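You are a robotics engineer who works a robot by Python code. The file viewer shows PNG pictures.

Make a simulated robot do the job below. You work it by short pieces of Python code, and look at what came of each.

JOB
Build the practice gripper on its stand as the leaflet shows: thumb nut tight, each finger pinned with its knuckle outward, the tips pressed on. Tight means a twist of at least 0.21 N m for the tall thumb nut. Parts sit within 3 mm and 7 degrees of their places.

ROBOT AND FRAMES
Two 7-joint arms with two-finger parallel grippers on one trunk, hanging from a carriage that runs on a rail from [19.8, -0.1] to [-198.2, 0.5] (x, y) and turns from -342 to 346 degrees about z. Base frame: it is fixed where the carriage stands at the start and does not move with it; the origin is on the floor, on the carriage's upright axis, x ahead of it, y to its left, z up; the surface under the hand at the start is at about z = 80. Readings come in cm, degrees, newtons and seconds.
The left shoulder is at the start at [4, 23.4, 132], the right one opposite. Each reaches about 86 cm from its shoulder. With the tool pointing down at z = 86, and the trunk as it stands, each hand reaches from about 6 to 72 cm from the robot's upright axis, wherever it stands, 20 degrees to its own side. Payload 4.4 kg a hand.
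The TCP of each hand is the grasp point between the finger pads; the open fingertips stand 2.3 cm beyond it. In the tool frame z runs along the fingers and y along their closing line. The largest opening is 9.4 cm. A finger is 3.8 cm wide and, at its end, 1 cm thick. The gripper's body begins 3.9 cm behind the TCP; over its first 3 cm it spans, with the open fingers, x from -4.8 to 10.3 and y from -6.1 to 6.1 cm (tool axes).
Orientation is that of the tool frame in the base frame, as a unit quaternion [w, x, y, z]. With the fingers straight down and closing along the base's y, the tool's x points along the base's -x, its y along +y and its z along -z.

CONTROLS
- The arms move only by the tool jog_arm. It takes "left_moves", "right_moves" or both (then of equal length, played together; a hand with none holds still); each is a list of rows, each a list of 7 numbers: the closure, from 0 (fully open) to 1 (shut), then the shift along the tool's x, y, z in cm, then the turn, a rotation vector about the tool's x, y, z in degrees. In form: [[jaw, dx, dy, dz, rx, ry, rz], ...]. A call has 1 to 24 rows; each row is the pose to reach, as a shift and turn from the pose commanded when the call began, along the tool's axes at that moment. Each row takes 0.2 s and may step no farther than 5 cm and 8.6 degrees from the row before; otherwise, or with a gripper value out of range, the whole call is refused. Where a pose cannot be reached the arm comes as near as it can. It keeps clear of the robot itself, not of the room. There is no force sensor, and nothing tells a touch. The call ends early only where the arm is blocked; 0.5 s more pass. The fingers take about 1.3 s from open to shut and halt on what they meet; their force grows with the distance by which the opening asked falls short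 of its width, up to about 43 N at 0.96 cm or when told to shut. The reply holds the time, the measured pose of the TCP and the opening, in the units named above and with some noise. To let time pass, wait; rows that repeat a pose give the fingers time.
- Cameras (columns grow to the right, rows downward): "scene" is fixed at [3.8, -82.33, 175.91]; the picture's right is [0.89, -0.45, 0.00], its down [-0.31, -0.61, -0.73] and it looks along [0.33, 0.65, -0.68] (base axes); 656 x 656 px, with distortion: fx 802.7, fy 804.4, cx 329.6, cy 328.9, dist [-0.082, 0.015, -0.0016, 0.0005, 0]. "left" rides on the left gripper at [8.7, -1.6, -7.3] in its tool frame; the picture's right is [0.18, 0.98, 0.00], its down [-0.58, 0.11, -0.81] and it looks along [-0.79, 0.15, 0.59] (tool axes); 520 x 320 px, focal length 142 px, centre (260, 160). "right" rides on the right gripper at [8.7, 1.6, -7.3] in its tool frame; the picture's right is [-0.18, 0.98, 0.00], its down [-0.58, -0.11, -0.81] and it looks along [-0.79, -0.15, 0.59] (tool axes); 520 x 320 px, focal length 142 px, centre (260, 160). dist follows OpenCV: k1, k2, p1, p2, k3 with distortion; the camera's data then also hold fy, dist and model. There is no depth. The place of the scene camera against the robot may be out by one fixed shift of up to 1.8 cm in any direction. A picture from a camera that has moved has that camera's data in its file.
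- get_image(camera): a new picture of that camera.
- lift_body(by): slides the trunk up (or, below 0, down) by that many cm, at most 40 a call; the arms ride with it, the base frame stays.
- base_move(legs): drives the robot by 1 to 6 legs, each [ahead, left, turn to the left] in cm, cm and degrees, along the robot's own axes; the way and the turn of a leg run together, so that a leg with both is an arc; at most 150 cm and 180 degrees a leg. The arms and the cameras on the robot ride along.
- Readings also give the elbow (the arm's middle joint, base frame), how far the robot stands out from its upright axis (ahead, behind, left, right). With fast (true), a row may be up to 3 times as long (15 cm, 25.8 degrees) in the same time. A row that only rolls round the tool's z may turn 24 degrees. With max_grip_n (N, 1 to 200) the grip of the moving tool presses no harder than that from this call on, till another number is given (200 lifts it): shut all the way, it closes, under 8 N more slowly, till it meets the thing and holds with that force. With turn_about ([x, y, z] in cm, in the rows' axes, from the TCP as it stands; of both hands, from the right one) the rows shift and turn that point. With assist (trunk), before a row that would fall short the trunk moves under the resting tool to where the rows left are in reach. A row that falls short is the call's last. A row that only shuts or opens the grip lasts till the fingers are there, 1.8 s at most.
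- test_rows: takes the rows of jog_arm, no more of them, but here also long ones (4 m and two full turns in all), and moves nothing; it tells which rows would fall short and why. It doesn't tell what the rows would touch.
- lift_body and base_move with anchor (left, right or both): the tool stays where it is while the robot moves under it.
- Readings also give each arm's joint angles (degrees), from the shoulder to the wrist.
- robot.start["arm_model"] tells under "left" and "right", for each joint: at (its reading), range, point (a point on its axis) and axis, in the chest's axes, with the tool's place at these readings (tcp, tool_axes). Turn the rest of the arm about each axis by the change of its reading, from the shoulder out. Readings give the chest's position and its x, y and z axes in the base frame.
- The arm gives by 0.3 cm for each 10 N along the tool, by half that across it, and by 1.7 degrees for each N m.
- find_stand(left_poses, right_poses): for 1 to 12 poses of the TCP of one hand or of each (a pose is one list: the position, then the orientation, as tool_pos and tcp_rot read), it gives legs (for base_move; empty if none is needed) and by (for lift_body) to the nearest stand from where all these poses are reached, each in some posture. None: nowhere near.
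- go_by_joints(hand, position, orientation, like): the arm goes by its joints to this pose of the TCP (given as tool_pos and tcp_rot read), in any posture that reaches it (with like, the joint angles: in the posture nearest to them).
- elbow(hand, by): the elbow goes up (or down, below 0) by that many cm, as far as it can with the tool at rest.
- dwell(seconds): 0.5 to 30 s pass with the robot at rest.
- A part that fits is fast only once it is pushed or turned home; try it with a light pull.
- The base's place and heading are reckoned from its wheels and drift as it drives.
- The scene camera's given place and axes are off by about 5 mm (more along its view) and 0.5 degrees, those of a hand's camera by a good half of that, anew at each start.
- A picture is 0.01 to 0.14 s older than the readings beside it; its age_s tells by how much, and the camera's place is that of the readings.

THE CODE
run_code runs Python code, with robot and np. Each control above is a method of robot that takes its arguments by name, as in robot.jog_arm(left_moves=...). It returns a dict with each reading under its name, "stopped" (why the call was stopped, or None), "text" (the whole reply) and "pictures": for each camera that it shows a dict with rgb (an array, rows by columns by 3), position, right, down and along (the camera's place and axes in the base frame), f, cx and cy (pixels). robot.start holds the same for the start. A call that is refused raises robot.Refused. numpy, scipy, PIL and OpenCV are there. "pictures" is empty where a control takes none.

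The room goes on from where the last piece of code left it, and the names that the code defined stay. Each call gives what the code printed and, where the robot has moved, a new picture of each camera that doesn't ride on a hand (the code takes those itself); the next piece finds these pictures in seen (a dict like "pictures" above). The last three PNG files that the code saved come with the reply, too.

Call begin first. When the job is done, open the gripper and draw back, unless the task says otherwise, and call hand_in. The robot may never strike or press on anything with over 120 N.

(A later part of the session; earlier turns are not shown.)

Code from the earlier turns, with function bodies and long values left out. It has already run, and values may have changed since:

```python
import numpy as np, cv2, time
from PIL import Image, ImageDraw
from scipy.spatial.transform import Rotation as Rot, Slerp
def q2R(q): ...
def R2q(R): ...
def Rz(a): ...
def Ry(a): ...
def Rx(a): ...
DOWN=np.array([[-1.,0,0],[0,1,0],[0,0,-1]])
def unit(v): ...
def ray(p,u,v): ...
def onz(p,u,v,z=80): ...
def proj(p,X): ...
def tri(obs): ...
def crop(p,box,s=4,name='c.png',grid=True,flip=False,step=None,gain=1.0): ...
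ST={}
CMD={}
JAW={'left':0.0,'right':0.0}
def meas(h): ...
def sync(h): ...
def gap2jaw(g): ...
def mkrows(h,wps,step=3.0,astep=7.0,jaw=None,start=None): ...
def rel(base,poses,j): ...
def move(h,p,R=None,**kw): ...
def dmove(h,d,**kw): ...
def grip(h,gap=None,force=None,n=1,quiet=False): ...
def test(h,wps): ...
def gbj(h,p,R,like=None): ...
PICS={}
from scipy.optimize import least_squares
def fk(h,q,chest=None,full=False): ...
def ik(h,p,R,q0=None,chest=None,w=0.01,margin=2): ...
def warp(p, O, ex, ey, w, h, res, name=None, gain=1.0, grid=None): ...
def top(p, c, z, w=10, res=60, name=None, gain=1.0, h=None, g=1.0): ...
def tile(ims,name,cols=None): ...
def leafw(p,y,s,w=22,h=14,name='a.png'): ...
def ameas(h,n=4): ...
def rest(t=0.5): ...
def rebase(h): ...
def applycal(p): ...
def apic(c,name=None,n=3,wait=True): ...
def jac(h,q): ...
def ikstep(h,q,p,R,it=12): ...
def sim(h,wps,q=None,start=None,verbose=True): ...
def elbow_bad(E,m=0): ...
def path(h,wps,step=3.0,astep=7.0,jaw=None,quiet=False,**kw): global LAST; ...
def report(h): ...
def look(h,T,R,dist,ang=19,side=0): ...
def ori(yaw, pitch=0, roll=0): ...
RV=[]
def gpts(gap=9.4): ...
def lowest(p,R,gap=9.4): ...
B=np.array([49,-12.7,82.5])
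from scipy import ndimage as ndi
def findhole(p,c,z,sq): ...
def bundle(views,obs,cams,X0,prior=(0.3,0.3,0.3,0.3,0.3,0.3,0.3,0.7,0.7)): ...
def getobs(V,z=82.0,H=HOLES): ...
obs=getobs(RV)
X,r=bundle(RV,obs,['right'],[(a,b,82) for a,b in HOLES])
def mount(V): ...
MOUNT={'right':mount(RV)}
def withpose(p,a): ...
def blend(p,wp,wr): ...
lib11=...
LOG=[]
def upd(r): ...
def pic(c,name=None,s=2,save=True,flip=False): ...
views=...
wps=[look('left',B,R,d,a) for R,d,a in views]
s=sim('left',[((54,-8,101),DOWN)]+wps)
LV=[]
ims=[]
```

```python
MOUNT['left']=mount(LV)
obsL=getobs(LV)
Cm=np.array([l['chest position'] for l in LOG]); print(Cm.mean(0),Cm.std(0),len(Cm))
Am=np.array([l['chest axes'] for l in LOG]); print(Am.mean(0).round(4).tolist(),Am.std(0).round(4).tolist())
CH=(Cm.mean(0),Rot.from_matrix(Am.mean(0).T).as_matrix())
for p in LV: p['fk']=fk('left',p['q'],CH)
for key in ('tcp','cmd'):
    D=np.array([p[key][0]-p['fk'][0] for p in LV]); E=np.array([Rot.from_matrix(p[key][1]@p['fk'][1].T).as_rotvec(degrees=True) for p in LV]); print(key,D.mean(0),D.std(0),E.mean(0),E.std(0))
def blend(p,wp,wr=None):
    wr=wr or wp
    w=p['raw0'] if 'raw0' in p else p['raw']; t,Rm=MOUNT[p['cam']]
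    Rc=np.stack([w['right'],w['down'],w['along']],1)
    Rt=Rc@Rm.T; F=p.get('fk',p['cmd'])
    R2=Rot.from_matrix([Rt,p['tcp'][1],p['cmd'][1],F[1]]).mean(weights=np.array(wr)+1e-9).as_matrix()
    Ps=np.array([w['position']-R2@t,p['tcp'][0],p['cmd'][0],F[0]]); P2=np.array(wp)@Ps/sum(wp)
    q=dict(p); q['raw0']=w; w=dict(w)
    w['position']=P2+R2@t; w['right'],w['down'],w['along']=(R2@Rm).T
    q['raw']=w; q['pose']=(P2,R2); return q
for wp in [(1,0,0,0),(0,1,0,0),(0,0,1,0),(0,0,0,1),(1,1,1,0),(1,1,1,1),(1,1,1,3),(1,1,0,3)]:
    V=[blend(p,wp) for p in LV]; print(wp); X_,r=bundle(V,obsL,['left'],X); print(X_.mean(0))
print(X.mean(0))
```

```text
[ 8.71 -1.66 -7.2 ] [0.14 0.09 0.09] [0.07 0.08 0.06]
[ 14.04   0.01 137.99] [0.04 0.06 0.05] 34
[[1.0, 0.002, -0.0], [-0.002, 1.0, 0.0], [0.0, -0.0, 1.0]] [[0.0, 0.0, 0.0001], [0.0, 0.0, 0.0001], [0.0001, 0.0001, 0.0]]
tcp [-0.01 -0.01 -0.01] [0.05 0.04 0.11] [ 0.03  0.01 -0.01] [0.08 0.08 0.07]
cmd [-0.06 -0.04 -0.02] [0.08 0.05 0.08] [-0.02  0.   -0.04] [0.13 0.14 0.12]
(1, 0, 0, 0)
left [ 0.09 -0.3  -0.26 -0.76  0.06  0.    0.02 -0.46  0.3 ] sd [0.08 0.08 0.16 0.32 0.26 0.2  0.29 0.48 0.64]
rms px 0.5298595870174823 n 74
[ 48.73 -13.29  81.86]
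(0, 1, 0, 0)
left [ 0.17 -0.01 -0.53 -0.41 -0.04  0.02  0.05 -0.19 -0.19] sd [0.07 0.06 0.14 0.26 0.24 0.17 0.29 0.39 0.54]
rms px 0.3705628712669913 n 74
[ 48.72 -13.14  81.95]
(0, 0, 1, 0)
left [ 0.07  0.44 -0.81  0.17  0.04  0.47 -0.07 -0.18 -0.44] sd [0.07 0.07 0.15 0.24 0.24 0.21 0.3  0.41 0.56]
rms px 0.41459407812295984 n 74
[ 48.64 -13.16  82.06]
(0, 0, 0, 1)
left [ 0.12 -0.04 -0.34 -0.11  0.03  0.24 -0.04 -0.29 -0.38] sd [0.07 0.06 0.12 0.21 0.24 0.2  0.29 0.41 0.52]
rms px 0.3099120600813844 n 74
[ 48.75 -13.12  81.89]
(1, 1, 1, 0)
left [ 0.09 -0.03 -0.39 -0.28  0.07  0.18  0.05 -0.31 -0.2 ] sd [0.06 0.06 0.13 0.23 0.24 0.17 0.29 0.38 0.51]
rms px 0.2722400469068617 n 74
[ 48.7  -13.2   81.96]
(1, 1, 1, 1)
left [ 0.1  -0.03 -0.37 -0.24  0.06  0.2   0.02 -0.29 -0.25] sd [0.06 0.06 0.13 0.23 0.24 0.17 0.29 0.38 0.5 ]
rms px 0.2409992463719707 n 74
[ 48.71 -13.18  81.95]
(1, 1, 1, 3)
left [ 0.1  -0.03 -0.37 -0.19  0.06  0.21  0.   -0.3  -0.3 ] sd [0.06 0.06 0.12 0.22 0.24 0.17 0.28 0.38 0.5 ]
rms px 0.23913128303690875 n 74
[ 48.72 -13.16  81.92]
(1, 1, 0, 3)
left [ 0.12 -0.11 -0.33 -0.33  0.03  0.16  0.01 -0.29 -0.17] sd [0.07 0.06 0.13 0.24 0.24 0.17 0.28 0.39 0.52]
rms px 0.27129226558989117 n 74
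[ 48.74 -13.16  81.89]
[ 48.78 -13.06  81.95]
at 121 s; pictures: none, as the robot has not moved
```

```python
MOUNT['left']=(np.array([8.72,-1.65,-7.25]),MOUNT['left'][1]); MOUNT['right']=(np.array([8.72,1.65,-7.25]),MOUNT['right'][1])
off=np.array([p['tcp'][0]-p['cmd'][0] for p in RV]).mean(0)
roff=Rot.from_matrix([p['tcp'][1]@p['cmd'][1].T for p in RV]).mean(); print(off,roff.as_rotvec(degrees=True))
RV2=[]
for p in RV:
    q=dict(p); q['cmd']=(p['cmd'][0]+off,roff.as_matrix()@p['cmd'][1]); RV2.append(blend(q,(1,1,1,0)))
CMD['right']=(CMD['right'][0]+off,roff.as_matrix()@CMD['right'][1])
LV2=[blend(p,(0.7,1,1,2)) for p in LV]
V=RV2+LV2; ob=obs+[(i+len(RV2),j,uv) for i,j,uv in obsL]
XH,r=bundle(V,ob,['right','left'],X,prior=(0.25,0.25,0.25,0.3,0.3,0.3,0.1,0.5,0.5)); print(XH)
lib12=r'''
def est(h,free=False):
    F=fk(h,ST[h+'_joint angles'],CH); M=meas(h); C=CMD[h]
    w=np.array([2,1,1.0 if free else 1e-9])
    return w@np.array([F[0],M[0],C[0]])/w.sum(),Rot.from_matrix([F[1],M[1],C[1]]).mean(weights=w).as_matrix()
def apic(c,name=None,n=3,wait=True,free=True):
    if wait: rest()
    ps=[pic(c,None,save=False) for i in range(n)]
    p=dict(ps[-1]); p['rgb']=np.mean([q['rgb'].astype(np.float32) for q in ps],0).round().astype(np.uint8)
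    p['raw']={k:p[k] for k in ['position','right','down','along','f','cx','cy']}
    if c!='scene':
        p['fk']=fk(c,p['q'],CH)
        p=blend(p,(0.7,1,1 if free else 0,2))
    applycal(p)
    if name: PICS[name]=p
    return p
def report(h):
    p,R=est(h); pc,Rc=CMD[h]
    e=Rot.from_matrix(R@Rc.T).as_rotvec(degrees=True)
    print(h[0].upper(),p,'err',p-pc,'rerr',e.round(1),'gap',ST[h+'_finger_gap'],'J',[int(round(x)) for x in ST[h+'_joint angles']],'E',[int(round(x)) for x in ST[h+'_elbow']])
def intool(p):
    # the same picture with its camera given in the tool frame
    P,R=p['pose']; q=dict(p)
    q['position']=R.T@(p['position']-P)
    for k in ('right','down','along'): q[k]=R.T@p[k]
    return q
def overlay(p,lines,box=None,s=6,name=None,flip=False,gain=1.2,col=(0,255,0),pts=None,grid=True):
    if box is None:
        uv=np.vstack([proj(p,l) for l in lines]); H,W=p['rgb'].shape[:2]
        box=(max(0,uv[:,0].min()-10),max(0,uv[:,1].min()-10),min(W,uv[:,0].max()+10),min(H,uv[:,1].max()+10))
    box=[int(round(b)) for b in box]
    im=crop(p,box,s,None,grid=grid,flip=flip,gain=gain); d=ImageDraw.Draw(im)
    def T(X):
        uv=(proj(p,X)-[box[0],box[1]]+.5)*s
        return np.array(im.size)-uv if flip else uv
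    for l in lines: d.line([tuple(x) for x in T(l)],fill=col,width=1)
    if pts is not None:
        for x,y in T(pts): d.line([x-4,y,x+4,y],fill=(255,0,0)); d.line([x,y-4,x,y+4],fill=(255,0,0))
    if name: im.save(name)
    return im
def circ(c,r,n=48,a0=0,R=None):
    a=np.radians(a0)+np.linspace(0,2*np.pi,n+1); P=np.stack([r*np.cos(a),r*np.sin(a),0*a],1)
    return (P if R is None else P@R.T)+np.array(c,float)
'''
open('lib12.py','w').write(lib12); exec(lib12)
def fingl(gap):
    L=[]
    for s in(-1,1):
        y=s*gap/2
        L.append(np.array([(1.9,y,-3),(1.9,y,2.3),(-1.9,y,2.3),(-1.9,y,-3)])); L.append(np.array([(1.9,y,2.3),(1.9,y+s,2.3)]))
    return L
a=overlay(intool(applycal(RV2[0])),fingl(9.4),(150,80,380,200),5,flip=True,gain=2)
b=overlay(intool(applycal(LV2[0])),fingl(9.4),(140,80,370,200),5,flip=True,gain=2)
tile([a,b],'a.png',1)
report('right'); report('left')
```

```text
[-0.04  0.08 -0.06] [ 0.03 -0.16  0.07]
right [ 0.07  0.24 -0.19 -0.38 -0.07  0.11 -0.   -0.71  0.11] sd [0.05 0.05 0.06 0.18 0.16 0.1  0.1  0.34 0.39]
left [ 0.08  0.   -0.4  -0.32  0.17  0.15 -0.   -0.25 -0.08] sd [0.05 0.07 0.07 0.24 0.18 0.12 0.1  0.37 0.41]
rms px 0.32266536067723733 n 158
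[[ 52.    -7.65  82.05]
 [ 51.98 -13.13  82.03]
 [ 51.94 -18.62  82.02]
 [ 45.52  -7.59  82.03]
 [ 45.49 -13.09  82.02]
 [ 45.44 -18.59  82.01]]
R [ 55.93 -41.99 103.94] err [-0.02 -0.07  0.01] rerr [0.  0.1 0. ] gap 9.38 J [28, 69, -45, 109, 67, -83, 44] E [27, -57, 125]
L [ 49.16 -13.14  94.79] err [ 0.06 -0.07  0.09] rerr [ 0.  -0.1 -0. ] gap 9.43 J [71, -7, -116, 87, 70, -67, -88] E [52, 16, 124]
at 121 s; pictures: a.png
```

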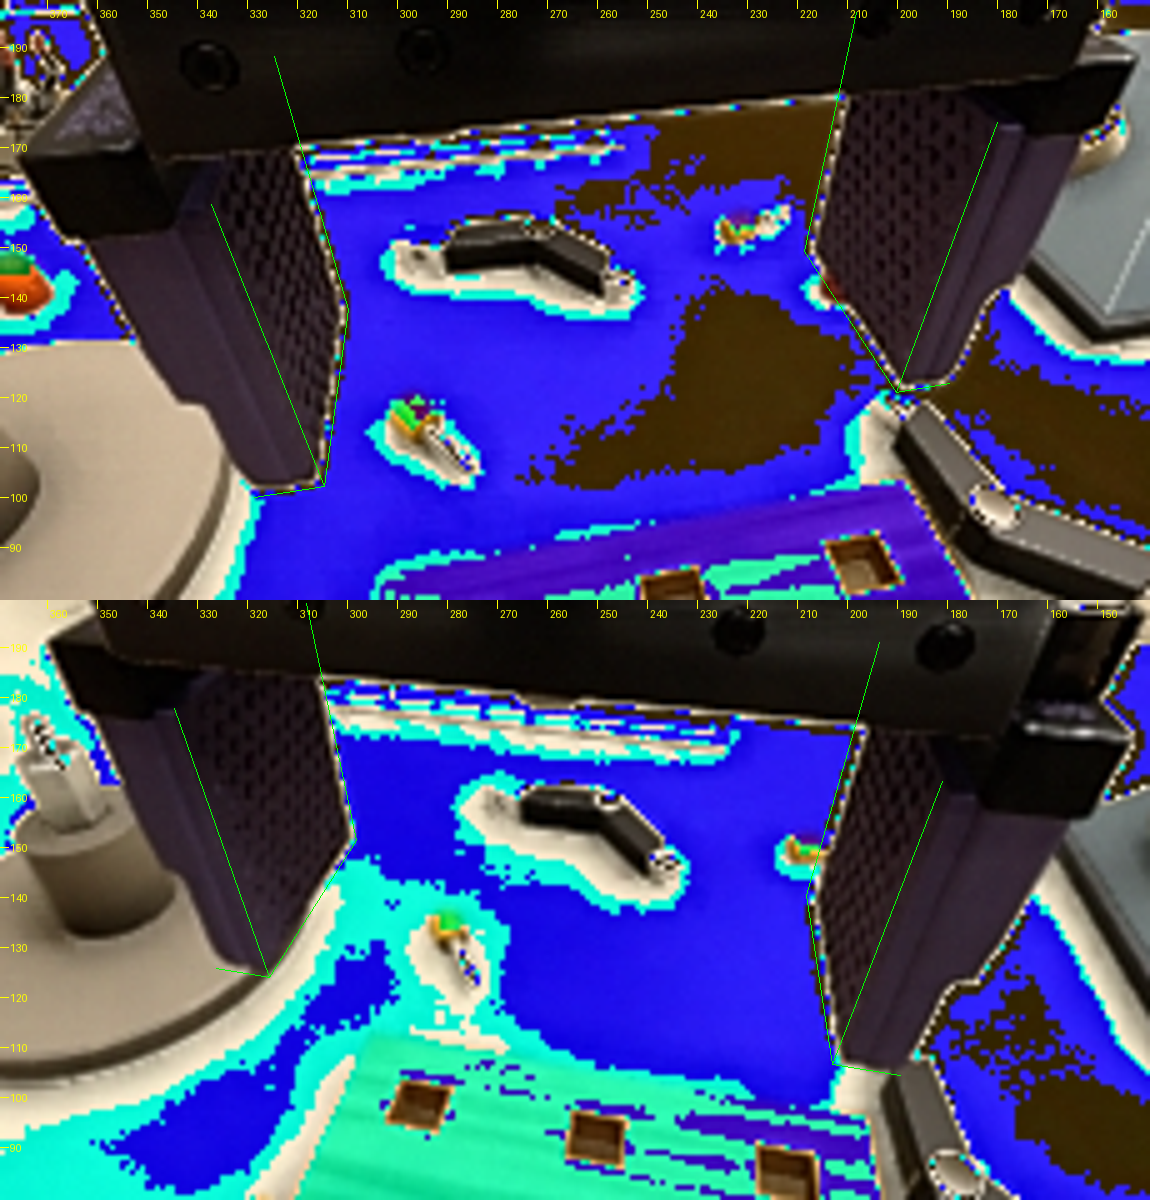

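```python
_crop=crop
def crop(p,box,s=4,name='c.png',grid=True,flip=False,step=None,gain=1.0): return _crop(p,box,s,name,grid,flip,step,float(gain))
move('left',(52,-6,97),ori(-100))
r=upd(robot.elbow(hand='left',by=-12)); report('left')
SC=np.array([59,8,86.])
wps=[look('left',SC,ori(y),17,25) for y in (-150,-90,-20,50,110)]
for w in wps: print(w[0],lowest(*w))
s=sim('left',wps); print(np.array([o[2] for o in s])[::6].round(0))
```

```text
L [52.06 -5.93 97.06] err [0.06 0.07 0.06] rerr [ 0.  -0.2  0.3] gap 9.43 J [66, 8, -104, 97, 63, -77, -5] E [52, 26, 122]
L [52.05 -5.93 97.04] err [0.05 0.07 0.04] rerr [ 0.  -0.2  0.2] gap 9.43 J [42, 8, -76, 97, 43, -99, -21] E [44, 25, 111]
[57.97  6.73 94.08] 91.77957401655698
[59.58  6.47 94.08] 91.77957401655698
[60.64  8.02 94.08] 91.77957401655698
[59.54  9.54 94.08] 91.77957401655698
[57.93  9.24 94.08] 91.77957401655698
sim left maxerr 0.02 elbow y 22.5 36.4 zmin 102.1 end q [  13.    0.  -24.   98.    6. -110.  135.] elbow [ 29.  23. 102.]
[[ 44.  27. 111.]
 [ 45.  35. 115.]
 [ 44.  36. 114.]
 [ 42.  34. 112.]
 [ 40.  33. 109.]
 [ 37.  32. 107.]
 [ 34.  29. 105.]
 [ 31.  25. 103.]]
at 126 s; pictures: scene
```

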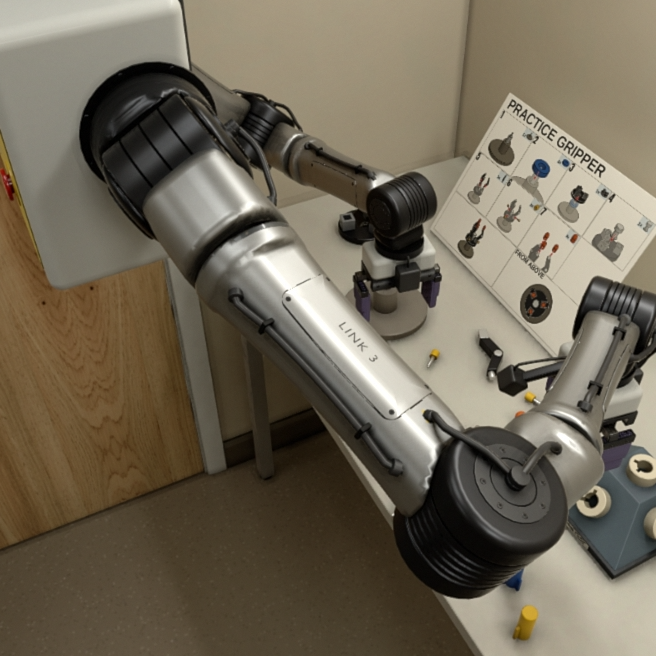

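```python
r=upd(robot.elbow(hand='left',by=-5)); report('left')
s=sim('left',wps)
SV=[];ims=[]
for k,w in enumerate(wps):
    move('left',*w)
    p=apic('left',f'st{k}'); SV.append(p)
    uv=proj(p,(59,8,85.5))[0]; ims.append(crop(p,(uv[0]-38,max(0,uv[1]-45),uv[0]+38,max(0,uv[1]-45)+90),6,None,flip=True,gain=1.2))
tile(ims,'a.png',3)
```

```text
L [52.06 -5.92 97.07] err [0.06 0.08 0.07] rerr [ 0.  -0.1  0.2] gap 9.43 J [28, 2, -60, 97, 27, -108, -35] E [37, 22, 106]
sim left maxerr 0.00 elbow y 10.3 34.6 zmin 102.4 end q [   8.  -20.   -3.   98.  -21. -107.  110.] elbow [ 26.  10. 104.]
L [58.02  6.74 94.14] err [0.06 0.01 0.06] rerr [ 0.1 -0.2 -0. ] gap 9.43 J [38, 22, -66, 97, 43, -94, -88] E [41, 35, 110]
L [59.76  6.47 94.04] err [ 0.18 -0.   -0.04] rerr [0.1 0.  0. ] gap 9.43 J [30, 15, -52, 93, 32, -100, -39] E [38, 31, 107]
L [60.66  8.03 94.08] err [ 0.02  0.01 -0.  ] rerr [-0.1  0.2 -0. ] gap 9.43 J [21, 6, -34, 92, 17, -106, 15] E [34, 26, 104]
L [59.6   9.55 94.13] err [0.06 0.01 0.05] rerr [-0.1  0.1 -0. ] gap 9.43 J [13, -7, -16, 95, -3, -110, 66] E [29, 18, 103]
L [57.97  9.17 94.21] err [ 0.04 -0.07  0.13] rerr [-0.1 -0.2 -0.1] gap 9.43 J [10, -10, -14, 98, -7, -110, 122] E [27, 16, 102]
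at 146 s; pictures: scene, a.png
```

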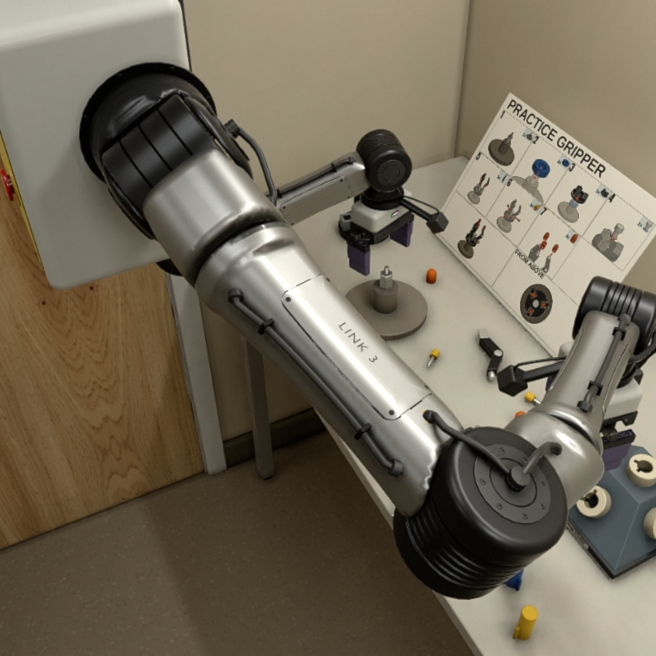

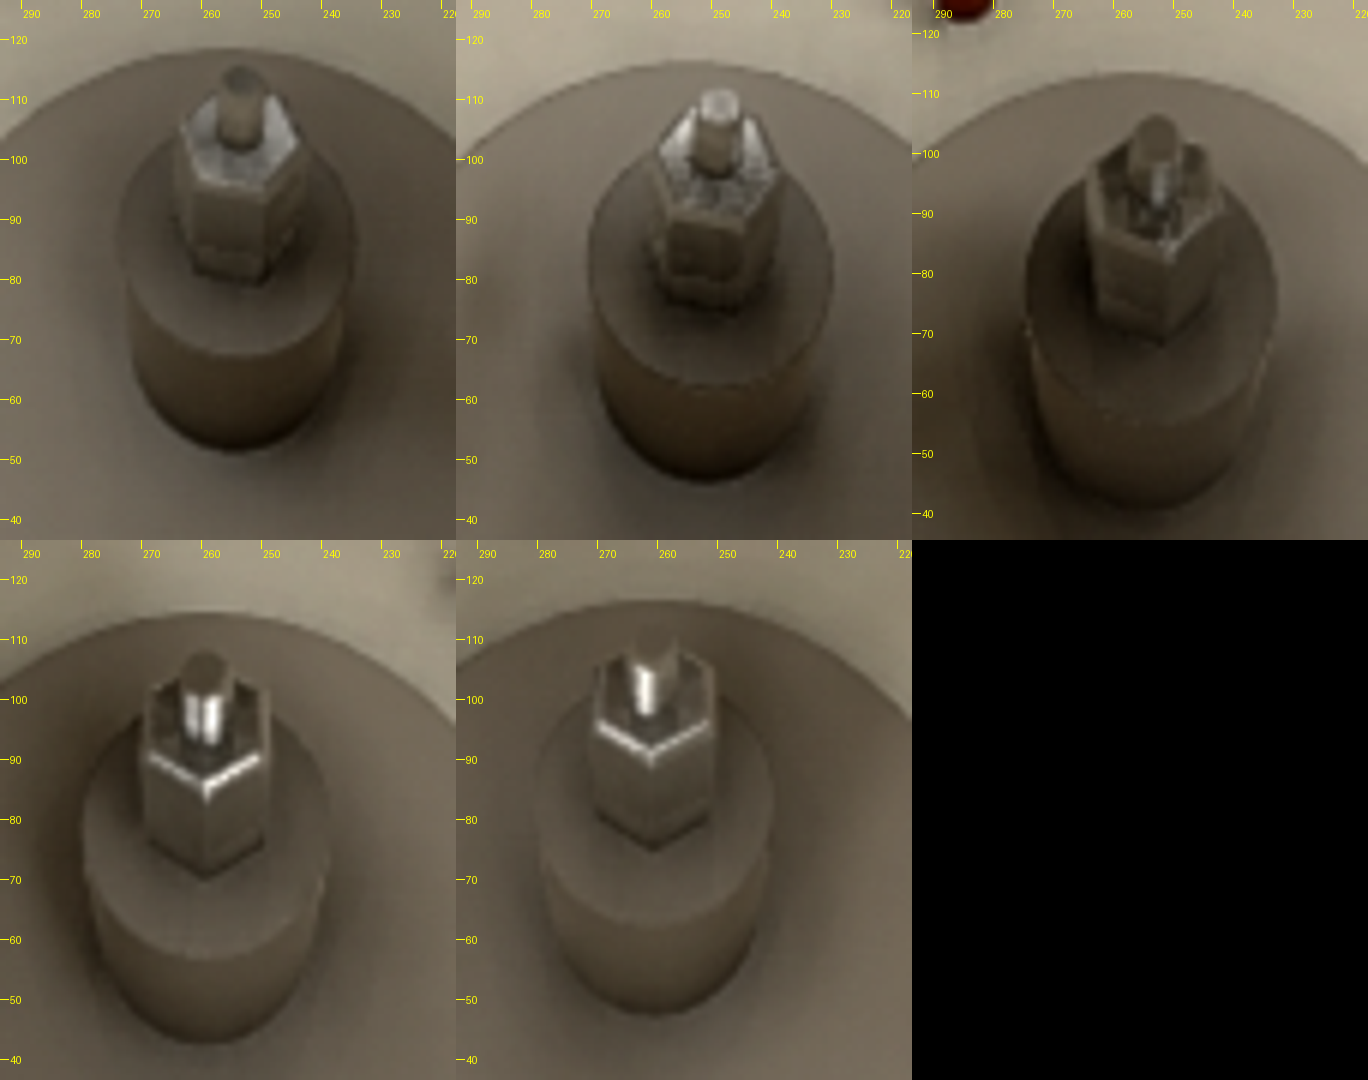

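```python
lib13=r'''
def dens(l,ds=0.12):
    l=np.array(l,float); out=[];tan=[]
    for a,b in zip(l[:-1],l[1:]):
        n=max(1,int(round(np.linalg.norm(b-a)/ds)))
        for i in range(n): out.append(a+(b-a)*(i+.5)/n)
    return np.array(out)
def seg(a,b,n=8,m=0.12):
    a=np.array(a,float);b=np.array(b,float); return a+(b-a)*np.linspace(m,1-m,n)[:,None]
def arc(c,r,p,which='near',span=80,n=16,axis=(0,0,1)):
    c=np.array(c,float); ax=unit(axis); d=p['position']-c; d=unit(d-ax*(d@ax))*(1 if which=='near' else -1); e=np.cross(ax,d)
    a=np.radians(np.linspace(-span,span,n)); return c+r*(np.cos(a)[:,None]*d+np.sin(a)[:,None]*e)
def sides(c0,c1,r,p,n=6,m=0.12):
    c0=np.array(c0,float);c1=np.array(c1,float); ax=unit(c1-c0); d=p['position']-c0; d=d-ax*(d@ax); L=np.linalg.norm(d); d/=L; e=np.cross(ax,d)
    k=min(.99,r/L); return [seg(c0+r*(k*d+s*np.sqrt(1-k*k)*e),c1+r*(k*d+s*np.sqrt(1-k*k)*e),n,m) for s in(-1,1)]
def handmask(p):
    # pixels hidden by the hand itself
    q=intool(p); g=p['gap']/2; M=np.zeros(p['rgb'].shape[:2],np.uint8)
    for s in(-1,1):
        for (z0,z1,t) in((2.3,0,1.1),(0.3,-2,1.6),(-1.8,-4,2.6)):
            P=np.array([(x,s*y,z) for x in(-1.9,1.9) for y in(g,g+t) for z in(z0,z1)])
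            cv2.fillConvexPoly(M,cv2.convexHull(proj(q,P).round().astype(np.int32)),1)
    P=np.array([(x,y,z) for x in(-2.5,2.8) for y in(-5.5,5.5) for z in(-3.6,-8)])
    cv2.fillConvexPoly(M,cv2.convexHull(proj(q,P).round().astype(np.int32)),1)
    return cv2.dilate(M,np.ones((3,3),np.uint8))>0
def fit_edges(views,model,x0,free=None,rng=(3,2,1.5,1.2),prior=None,mask=True,thr=2.0,verbose=True,sig=0.3,feat=None):
    x=np.array(x0,float); free=list(range(len(x))) if free is None else list(free)
    imgs=[ndi.gaussian_filter((np.sqrt(p['rgb'].astype(float))*16 if feat is None else feat(p['rgb'].astype(float))),(0.5,0.5,0)) for p in views]
    masks=[(p['mask'] if 'mask' in p else handmask(p)) if mask and p['cam']!='scene' else np.zeros(p['rgb'].shape[:2],bool) for p in views]
    for R in rng:
        T=[]
        for p,im,mk in zip(views,imgs,masks):
            UV=[];N=[]
            for l in model(x,p):
                uv=proj(p,l); t=np.gradient(uv,axis=0); t/=np.linalg.norm(t,axis=1)[:,None]+1e-9
                UV.append(uv);N.append(np.stack([-t[:,1],t[:,0]],1))
            if not UV: T.append(None); continue
            UV=np.vstack(UV);N=np.vstack(N); s=np.arange(-R-.5,R+.51,0.125)
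            P=UV[:,None]+N[:,None]*s[None,:,None]
            v=np.stack([ndi.map_coordinates(im[...,c],[P[...,1],P[...,0]],order=3,mode='nearest') for c in range(im.shape[2])],-1)
            g=np.linalg.norm(np.gradient(v,0.125,axis=1),axis=2)/np.sqrt(im.shape[2])
            k=np.argmax(g*np.exp(-.5*(s/(1.5*R))**2),1); gm=g[np.arange(len(k)),k]
            for _ in range(4):
                i=np.arange(len(k)); kp=np.clip(k+1,0,len(s)-1); km=np.clip(k-1,0,len(s)-1)
                k=np.where(g[i,kp]>g[i,k],kp,np.where(g[i,km]>g[i,k],km,k))
            H,W=mk.shape; ok=(abs(s[k])<R+.3)&(gm>thr)&(UV[:,0]>2)&(UV[:,0]<W-3)&(UV[:,1]>2)&(UV[:,1]<H-3)
            ok&=~mk[np.clip(UV[:,1].round().astype(int),0,H-1),np.clip(UV[:,0].round().astype(int),0,W-1)]
            T.append((UV+N*s[k][:,None],N,ok*np.minimum(1,np.sqrt(gm/10))))
        xs=x.copy()
        def f(y):
            z=xs.copy(); z[free]=y; r=[]
            for p,t in zip(views,T):
                if t is None: continue
                try: L=model(z,p,xs)
                except TypeError: L=model(z,p)
                uv=proj(p,np.vstack(L))
                r.append(((uv-t[0])*t[1]).sum(1)*t[2]/sig)
            if prior is not None: r.append(((z-np.array(x0))/np.array(prior))[free])
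            return np.concatenate(r)
        s_=least_squares(f,x[free],loss='cauchy',diff_step=None); x[free]=s_.x
    if verbose:
        nz=s_.fun[s_.fun!=0]; sd=np.sqrt(np.diag(np.linalg.pinv(s_.jac.T@s_.jac)))
        print('fit',x.round(2),'sd',sd.round(2),'medpx %.2f'%(np.median(abs(nz))*sig),'n',len(nz))
    return x
def show(views,model,x,name='a.png',s=6,cols=3,pad=8,gain=1.3,size=None,flip=True):
    ims=[]
    for p in views:
        L=model(x,p); uv=proj(p,np.vstack(L)); H,W=p['rgb'].shape[:2]
        box=(max(0,uv[:,0].min()-pad),max(0,uv[:,1].min()-pad),min(W,uv[:,0].max()+pad),min(H,uv[:,1].max()+pad))
        ss=s if size is None else max(1,int(size/max(box[2]-box[0],box[3]-box[1])))
        ims.append(overlay(p,L,box,ss,flip=flip,gain=gain))
    if name: tile(ims,name,min(cols,len(ims)))
    return ims
'''
open('lib13.py','w').write(lib13); exec(lib13)
print(tri([(SV[0],253.5,112.5),(SV[1],249.5,108.8),(SV[2],253,102),(SV[3],259.5,104)]))
print(tri([(SV[0],254,104),(SV[1],250,100),(SV[2],253.5,94),(SV[3],259.5,95)]))
print(tri([(SV[0],254,86),(SV[1],251,82),(SV[2],253.7,76),(SV[3],259.5,78)]))
for p,uv in ((SV[3],(259.5,70)),(SV[4],(260.7,74.5)),(SV[2],(252.3,68))): print(onz(p,*uv,85.0))
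```

```text
(array([58.55,  7.82, 90.26]), [0.03647334127788864, 0.07932014465157872, 0.0677531979440245, 0.023673749964201834])
(array([58.55,  7.8 , 88.86]), [0.048218274243926426, 0.06522745013261899, 0.05250030419777024, 0.05032329655208981])
(array([58.53,  7.82, 85.35]), [0.020619375925068604, 0.07188943584719185, 0.04316461487938978, 0.02297824813485714])
[58.19  7.27 85.  ]
[58.86  7.24 85.  ]
[57.83  7.78 85.  ]
at 146 s; pictures: none, as the robot has not moved
```

```python
def hexv(c,R,a0): return np.array([(c[0]+R*np.cos(np.radians(a0+60*k)),c[1]+R*np.sin(np.radians(a0+60*k)),c[2]) for k in range(7)])
def m_stand(x,p,xs=None):
    xs=x if xs is None else xs
    cx,cy,Rb,zb,rp,zp,Rh,zh,ah,rs,zs=x
    L=[arc((cx,cy,zb),Rb,p,'far',110,40),arc((cx,cy,zp),rp,p,'near',125,24),arc((cx,cy,zb),rp,p,'near',70,14)]
    L+=sides((cx,cy,zb),(cx,cy,zp),rp,p)
    H0=hexv((cx,cy,zp),Rh,ah);H1=hexv((cx,cy,zh),Rh,ah); Hs=hexv((xs[0],xs[1],0),1,xs[8])
    d=unit((p['position']-[xs[0],xs[1],0])*[1,1,0])
    for k in range(6):
        n=unit((Hs[k]+Hs[k+1])/2-[xs[0],xs[1],0])
        if n@d>0.3: L.append(seg(H0[k],H0[k+1],6))
        if n@d>-0.75: L.append(seg(H1[k],H1[k+1],6))
    L.append(arc((cx,cy,zs),rs,p,'far',80,8)); L+=sides((cx,cy,zh+.6),(cx,cy,zs),rs,p,4)
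    return L
x0=[58.54,7.82,6.8,81.2,1.9,85.5,1.0,88,50,0.3,90.2]
show(SV,m_stand,x0,'a.png',s=4)
```

```text
at 146 s; pictures: a.png
```

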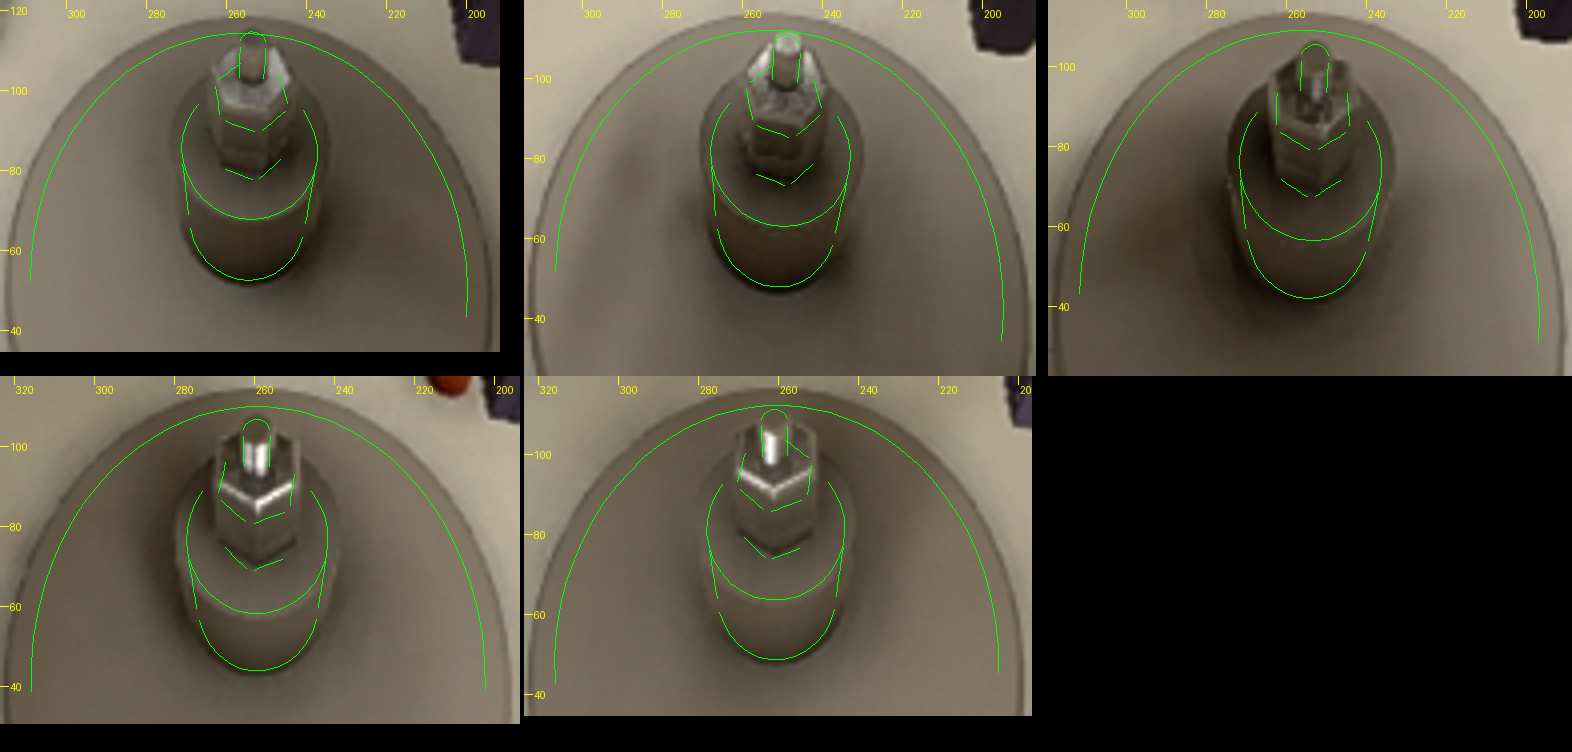

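```python
x0=[58.54,7.82,7.5,81.2,2.15,85.9,1.05,88.9,59,0.35,90.2]
XS=fit_edges(SV,m_stand,x0,rng=(2.5,2,1.5,1.2,1.0))
show(SV,lambda x,p:m_stand(x,p)[1:],XS,'a.png',s=7)
```

```text
fit [58.53  7.82  7.4  81.6   2.18 86.04  1.02 88.84 62.15  0.39 90.19] sd [0.   0.   0.01 0.03 0.   0.02 0.01 0.02 1.   0.01 0.02] medpx 0.24 n 707
at 146 s; pictures: a.png
```

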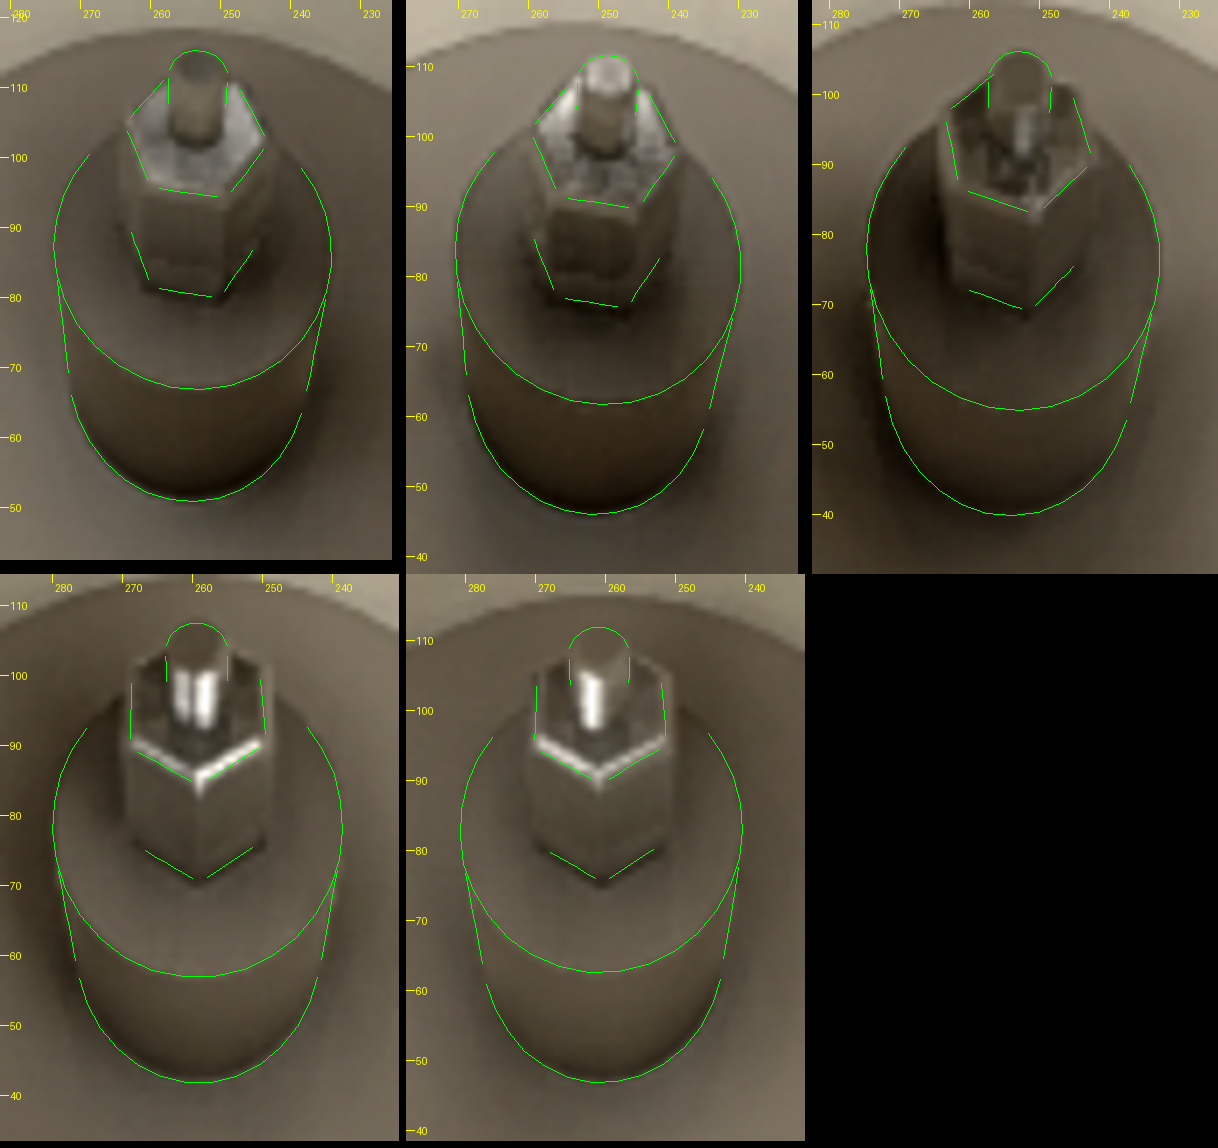

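```python
T=np.array([43,14,81.])
wps=[look('left',T,ori(90),19,25),look('left',T,ori(0),19,25),look('left',T,ori(-90),19,25)]
for w in wps: print(w[0],lowest(*w))
s=sim('left',[((48,12,95),ori(100))]+wps); print(np.array([o[2] for o in s])[::4].round(0))
```

```text
[42.54 14.68 90.89] 88.58893566556367
[43.68 14.46 90.89] 88.58893566556367
[43.46 13.32 90.89] 88.58893566556367
sim left maxerr 0.00 elbow y 17.3 43.4 zmin 100.5 end q [ 21.  36. -68. 119.  33. -92. -20.] elbow [ 31.  43. 109.]
[[ 25.  17. 102.]
 [ 16.  22. 101.]
 [ 13.  27. 101.]
 [ 16.  32. 101.]
 [ 19.  36. 103.]
 [ 22.  39. 104.]
 [ 25.  41. 106.]
 [ 28.  42. 107.]
 [ 31.  43. 109.]]
at 146 s; pictures: none, as the robot has not moved
```

```python
lib14=r'''
def tuck(h='left',by=-10):
    r=upd(robot.elbow(hand=h,by=by))
    if r['stopped']: print('elbow',r['stopped'])
def path(h,wps,step=3.0,astep=7.0,jaw=None,quiet=False,auto=True,**kw):
    global LAST
    if jaw is not None: JAW[h]=jaw
    poses=mkrows(h,wps,step,astep)
    n=24
    big=np.linalg.norm(poses[-1][0]-CMD[h][0])>2 or len(poses)>2
    if big:
        s=sim(h,wps,verbose=False)
        if any(elbow_bad(o[2],5) for o in s): n=max(2,int(5/step))
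    while poses:
        ch,poses=poses[:n],poses[n:]
        E0=np.array(ST[h+'_elbow'])
        r=upd(robot.jog_arm(**{h+'_moves':rel(CMD[h],ch,JAW[h])},**kw)); LAST=r
        CMD[h]=ch[-1]
        odd=[l for l in r['text'].split('\n') if not any(l.startswith(k) for k in ('clock','left_','right_','trunk travel','robot x','stands out','chest','left joints allow','right joints allow'))]
        if odd: print(odd)
        if r['stopped'] or 'short' in r['text']:
            print('STOPPED',r['stopped']); report(h); sync(h); raise RuntimeError('move not completed')
        E=np.array(ST[h+'_elbow'])
        if h=='left' and auto and big and poses and elbow_bad(E,4) and E[1]>28 and E[1]>E0[1]-.3:
            tuck(); E=np.array(ST[h+'_elbow'])
        if elbow_bad(E) and (E[1]>E0[1]+.3 or E[2]<E0[2]-.3):
            report(h); raise RuntimeError('elbow guard %s'%E)
    if not quiet: report(h)
    return True
'''
open('lib14.py','w').write(lib14); exec(lib14)
move('left',(48,12,95),ori(100))
NV=[];ims=[]
for k,w in enumerate(wps):
    move('left',*w)
    p=apic('left',f'rn{k}'); NV.append(p)
    ims.append(crop(p,(160,0,360,140),4,None,flip=True,gain=1.2))
tile(ims,'a.png',2)
```

```text
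L [48.18 11.92 95.03] err [ 0.18 -0.08  0.03] rerr [-0.  -0.3  0. ] gap 9.43 J [-4, -4, -17, 117, -5, -114, 115] E [18, 20, 101]
L [42.54 14.74 90.88] err [ 0.    0.06 -0.01] rerr [ 0.2 -0.1  0.1] gap 9.43 J [-14, 4, -18, 120, -1, -106, 108] E [12, 25, 101]
L [43.84 14.53 90.96] err [0.15 0.07 0.07] rerr [ 0.1  0.1 -0. ] gap 9.43 J [-7, 15, -28, 119, 10, -106, 33] E [16, 31, 101]
L [43.51 13.34 90.88] err [ 0.05  0.02 -0.01] rerr [0.  0.1 0.1] gap 9.43 J [-6, 14, -30, 119, 10, -106, -55] E [17, 31, 102]
at 168 s; pictures: scene, a.png
```

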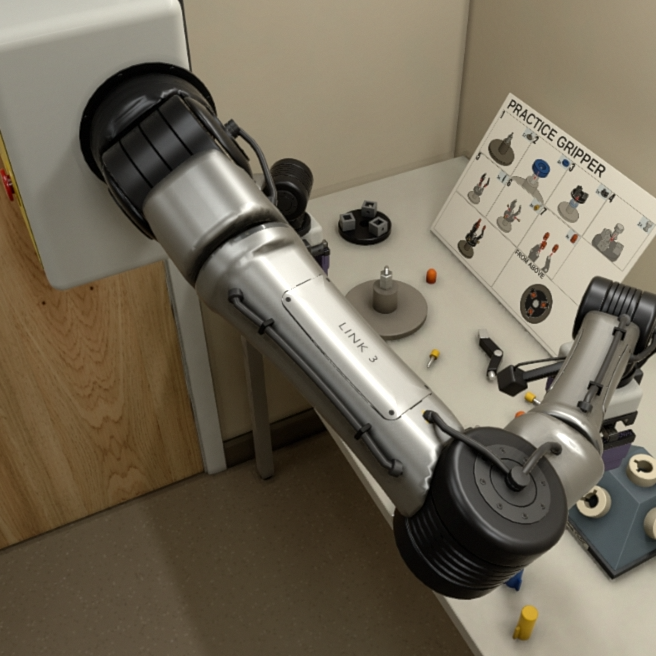

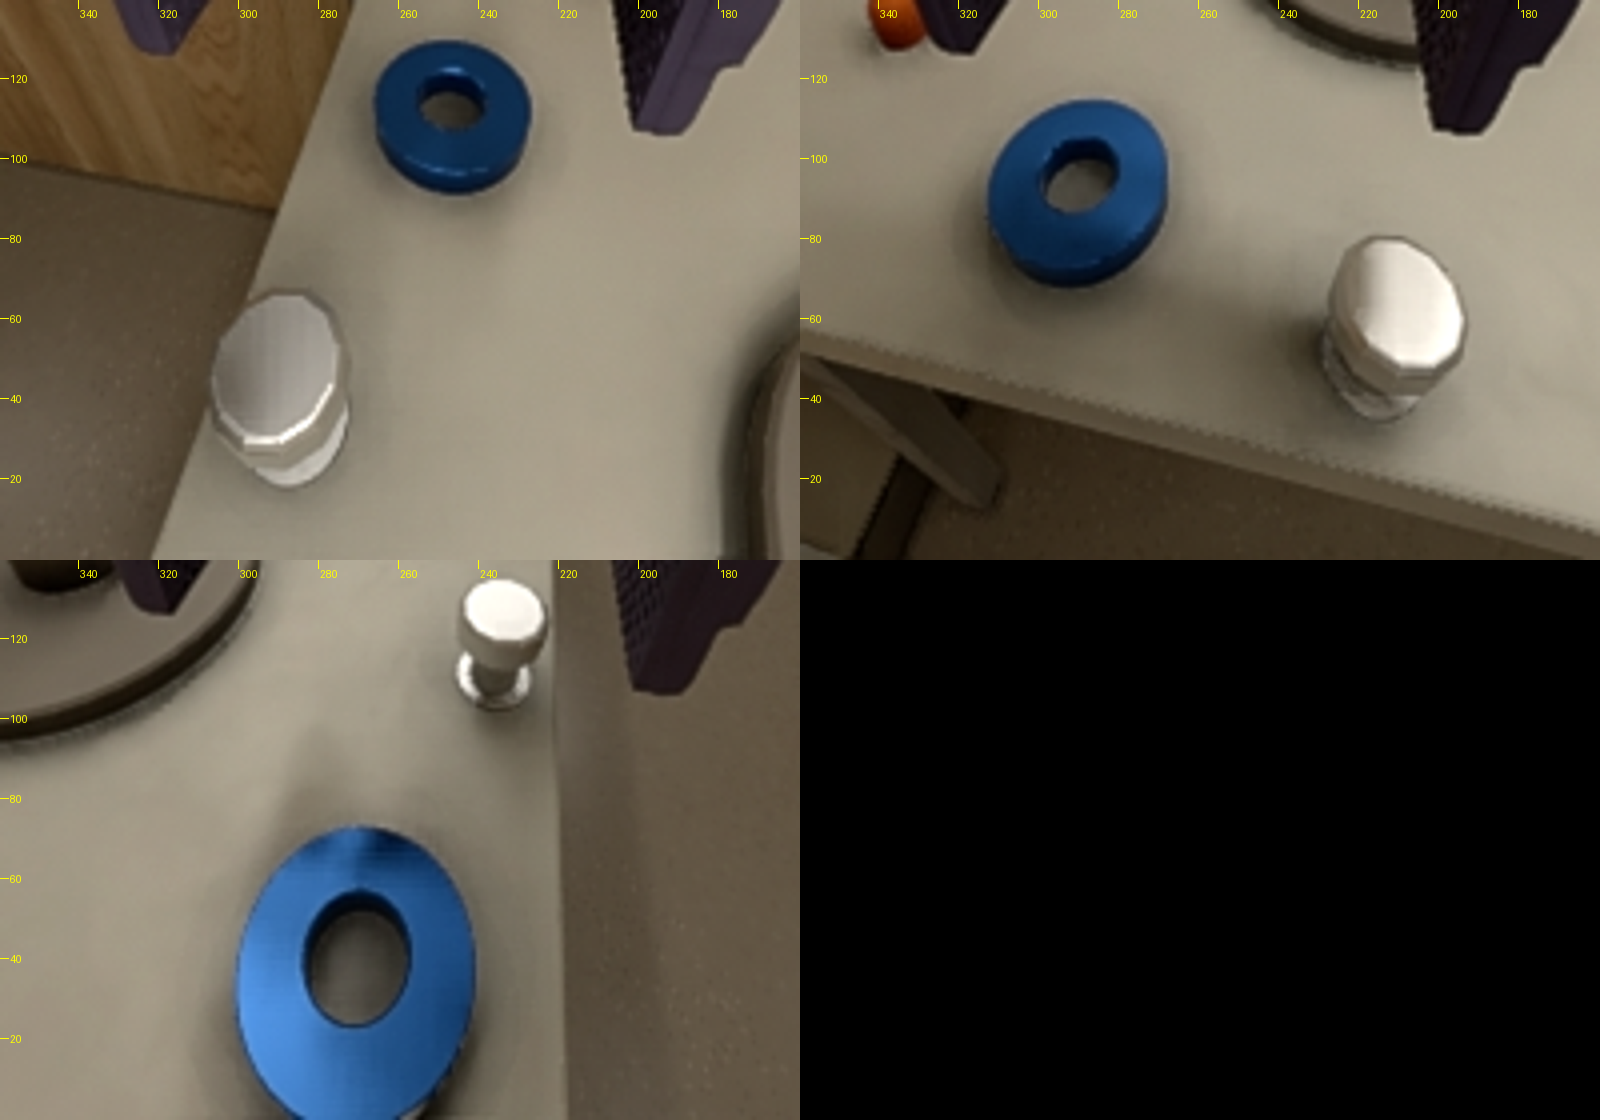

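```python
def m_ring(x,p,xs=None):
    cx,cy,R,r,z,z0=x
    return [arc((cx,cy,z),R,p,'far',85,24),arc((cx,cy,z0),R,p,'near',70,16),arc((cx,cy,z),r,p,'near',70,10),arc((cx,cy,z0),r,p,'far',45,8)]
X1,e=tri([(NV[0],246.8,114),(NV[1],289.5,96),(NV[2],270.5,41)]); print(X1,e)
XR=fit_edges(NV,m_ring,[X1[0],X1[1],2.75,1.2,81.4,80],free=[0,1,2,3,4],rng=(4,3,2,1.5,1))
X2,e=tri([(NV[0],290,49),(NV[1],209.7,63.5),(NV[2],233.5,127)]); print(X2,e)
def m_nut(x,p,xs=None):
    cx,cy,R,z,zh,rf,z0=x
    return [arc((cx,cy,z),R,p,'far',85,24),arc((cx,cy,z0),rf,p,'near',80,16)]+sides((cx,cy,zh),(cx,cy,z),R,p)
XN=fit_edges(NV,m_nut,[X2[0],X2[1],1.4,X2[2]-.1,83.0,1.3,80.0],free=[0,1,2,3,5],rng=(3,2,1.5,1))
ims=show(NV,m_ring,XR,None,size=450)+show(NV,m_nut,XN,None,size=450); tile(ims,'a.png',3)
```

```text
[43.66 18.35 81.31] [0.08892049749040512, 0.06879085085014915, 0.03958409029255763]
fit [43.67 18.38  2.72  1.28 81.48 80.  ] sd [0.01 0.01 0.01 0.01 0.02] medpx 0.25 n 165
[40.83  9.35 83.78] [0.02452761411525597, 0.06994529970029074, 0.054782467379982866]
fit [40.85  9.33  1.24 83.91 83.    1.23 80.  ] sd [0.01 0.01 0.01 0.02 0.01] medpx 0.25 n 153
at 168 s; pictures: a.png
```

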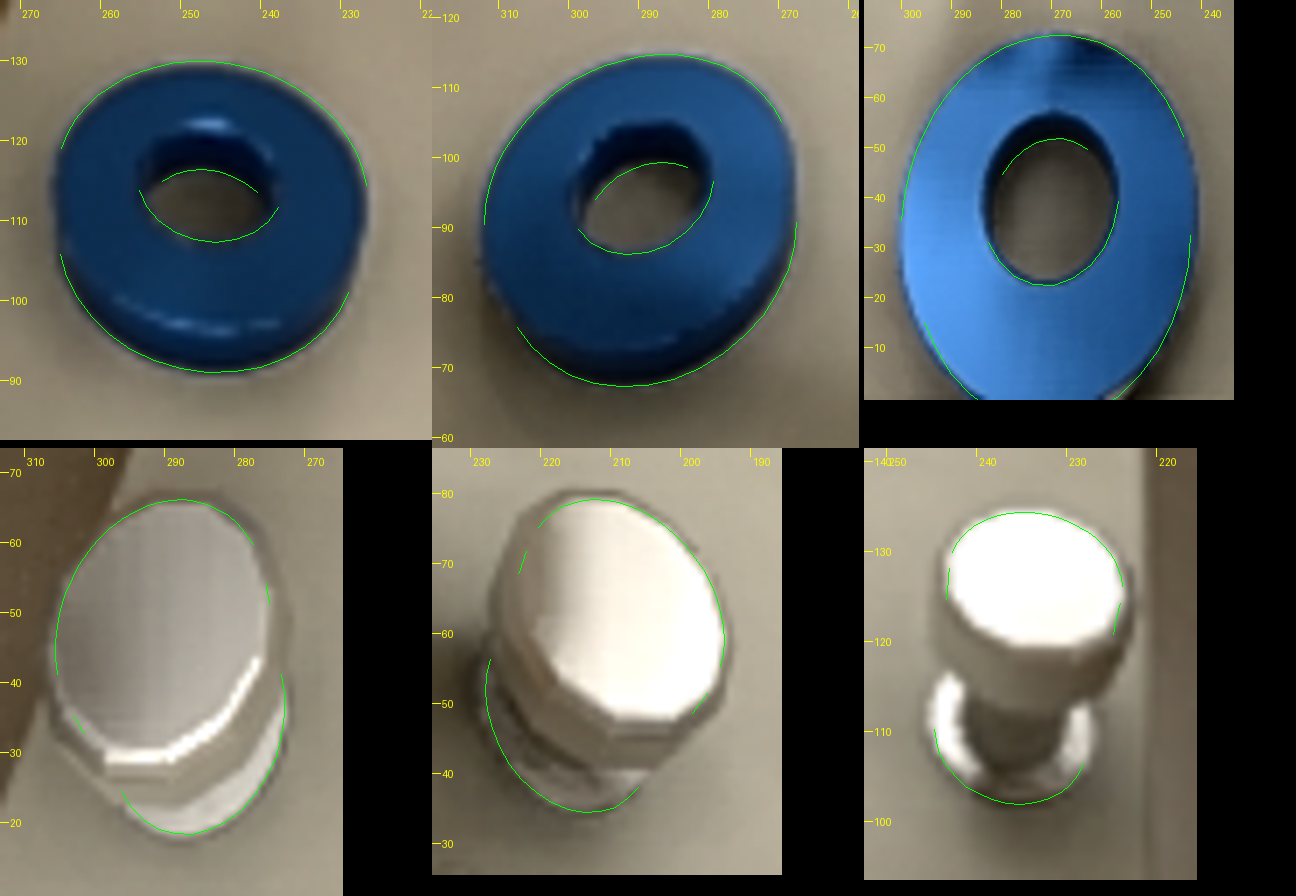

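```python
lib15=r'''
def trim(h,k=0.6):
    P,R=est(h); pc,Rc=CMD[h]
    CMD[h]=(pc+k*(P-pc),Rot.from_rotvec(k*Rot.from_matrix(R@Rc.T).as_rotvec()).as_matrix()@Rc)
def fine(h,p,R,n=1,k=0.7,**kw):
    p=np.array(p,float); move(h,p,R,quiet=True,**kw)
    for i in range(n):
        trim(h,k); move(h,p,R,quiet=True)
    report(h)
def view(h,name='a.png',box=None,s=5,gain=1.3,key=None,free=True):
    p=apic(h,key,free=free); crop(p,box or (160,40,360,200),s,name,flip=True,gain=gain); return p
'''
open('lib15.py','w').write(lib15); exec(lib15)
Rr=ori(-90)
move('left',(43.67,18.38,89),Rr,jaw=gap2jaw(7.5))
fine('left',(43.67,18.38,86),Rr)
move('left',(43.67,18.38,82.65),Rr,step=1)
p=view('left'); overlay(p,m_ring(XR,p),(180,50,340,190),6,'a.png',flip=True)
```

```text
L [43.79 18.42 88.98] err [ 0.12  0.04 -0.02] rerr [0.  0.1 0.1] gap 7.48 J [-8, 20, -26, 117, 14, -101, -58] E [16, 35, 102]
Traceback (most recent call last):
  File "code37", line 16, in <module>
    move('left',(43.67,18.38,89),Rr,jaw=gap2jaw(7.5))
    ~~~~^^^^^^^^^^^^^^^^^^^^^^^^^^^^^^^^^^^^^^^^^^^^^
RuntimeError: elbow guard [ 15.91  34.91 102.32]
at 169 s; pictures: scene
```

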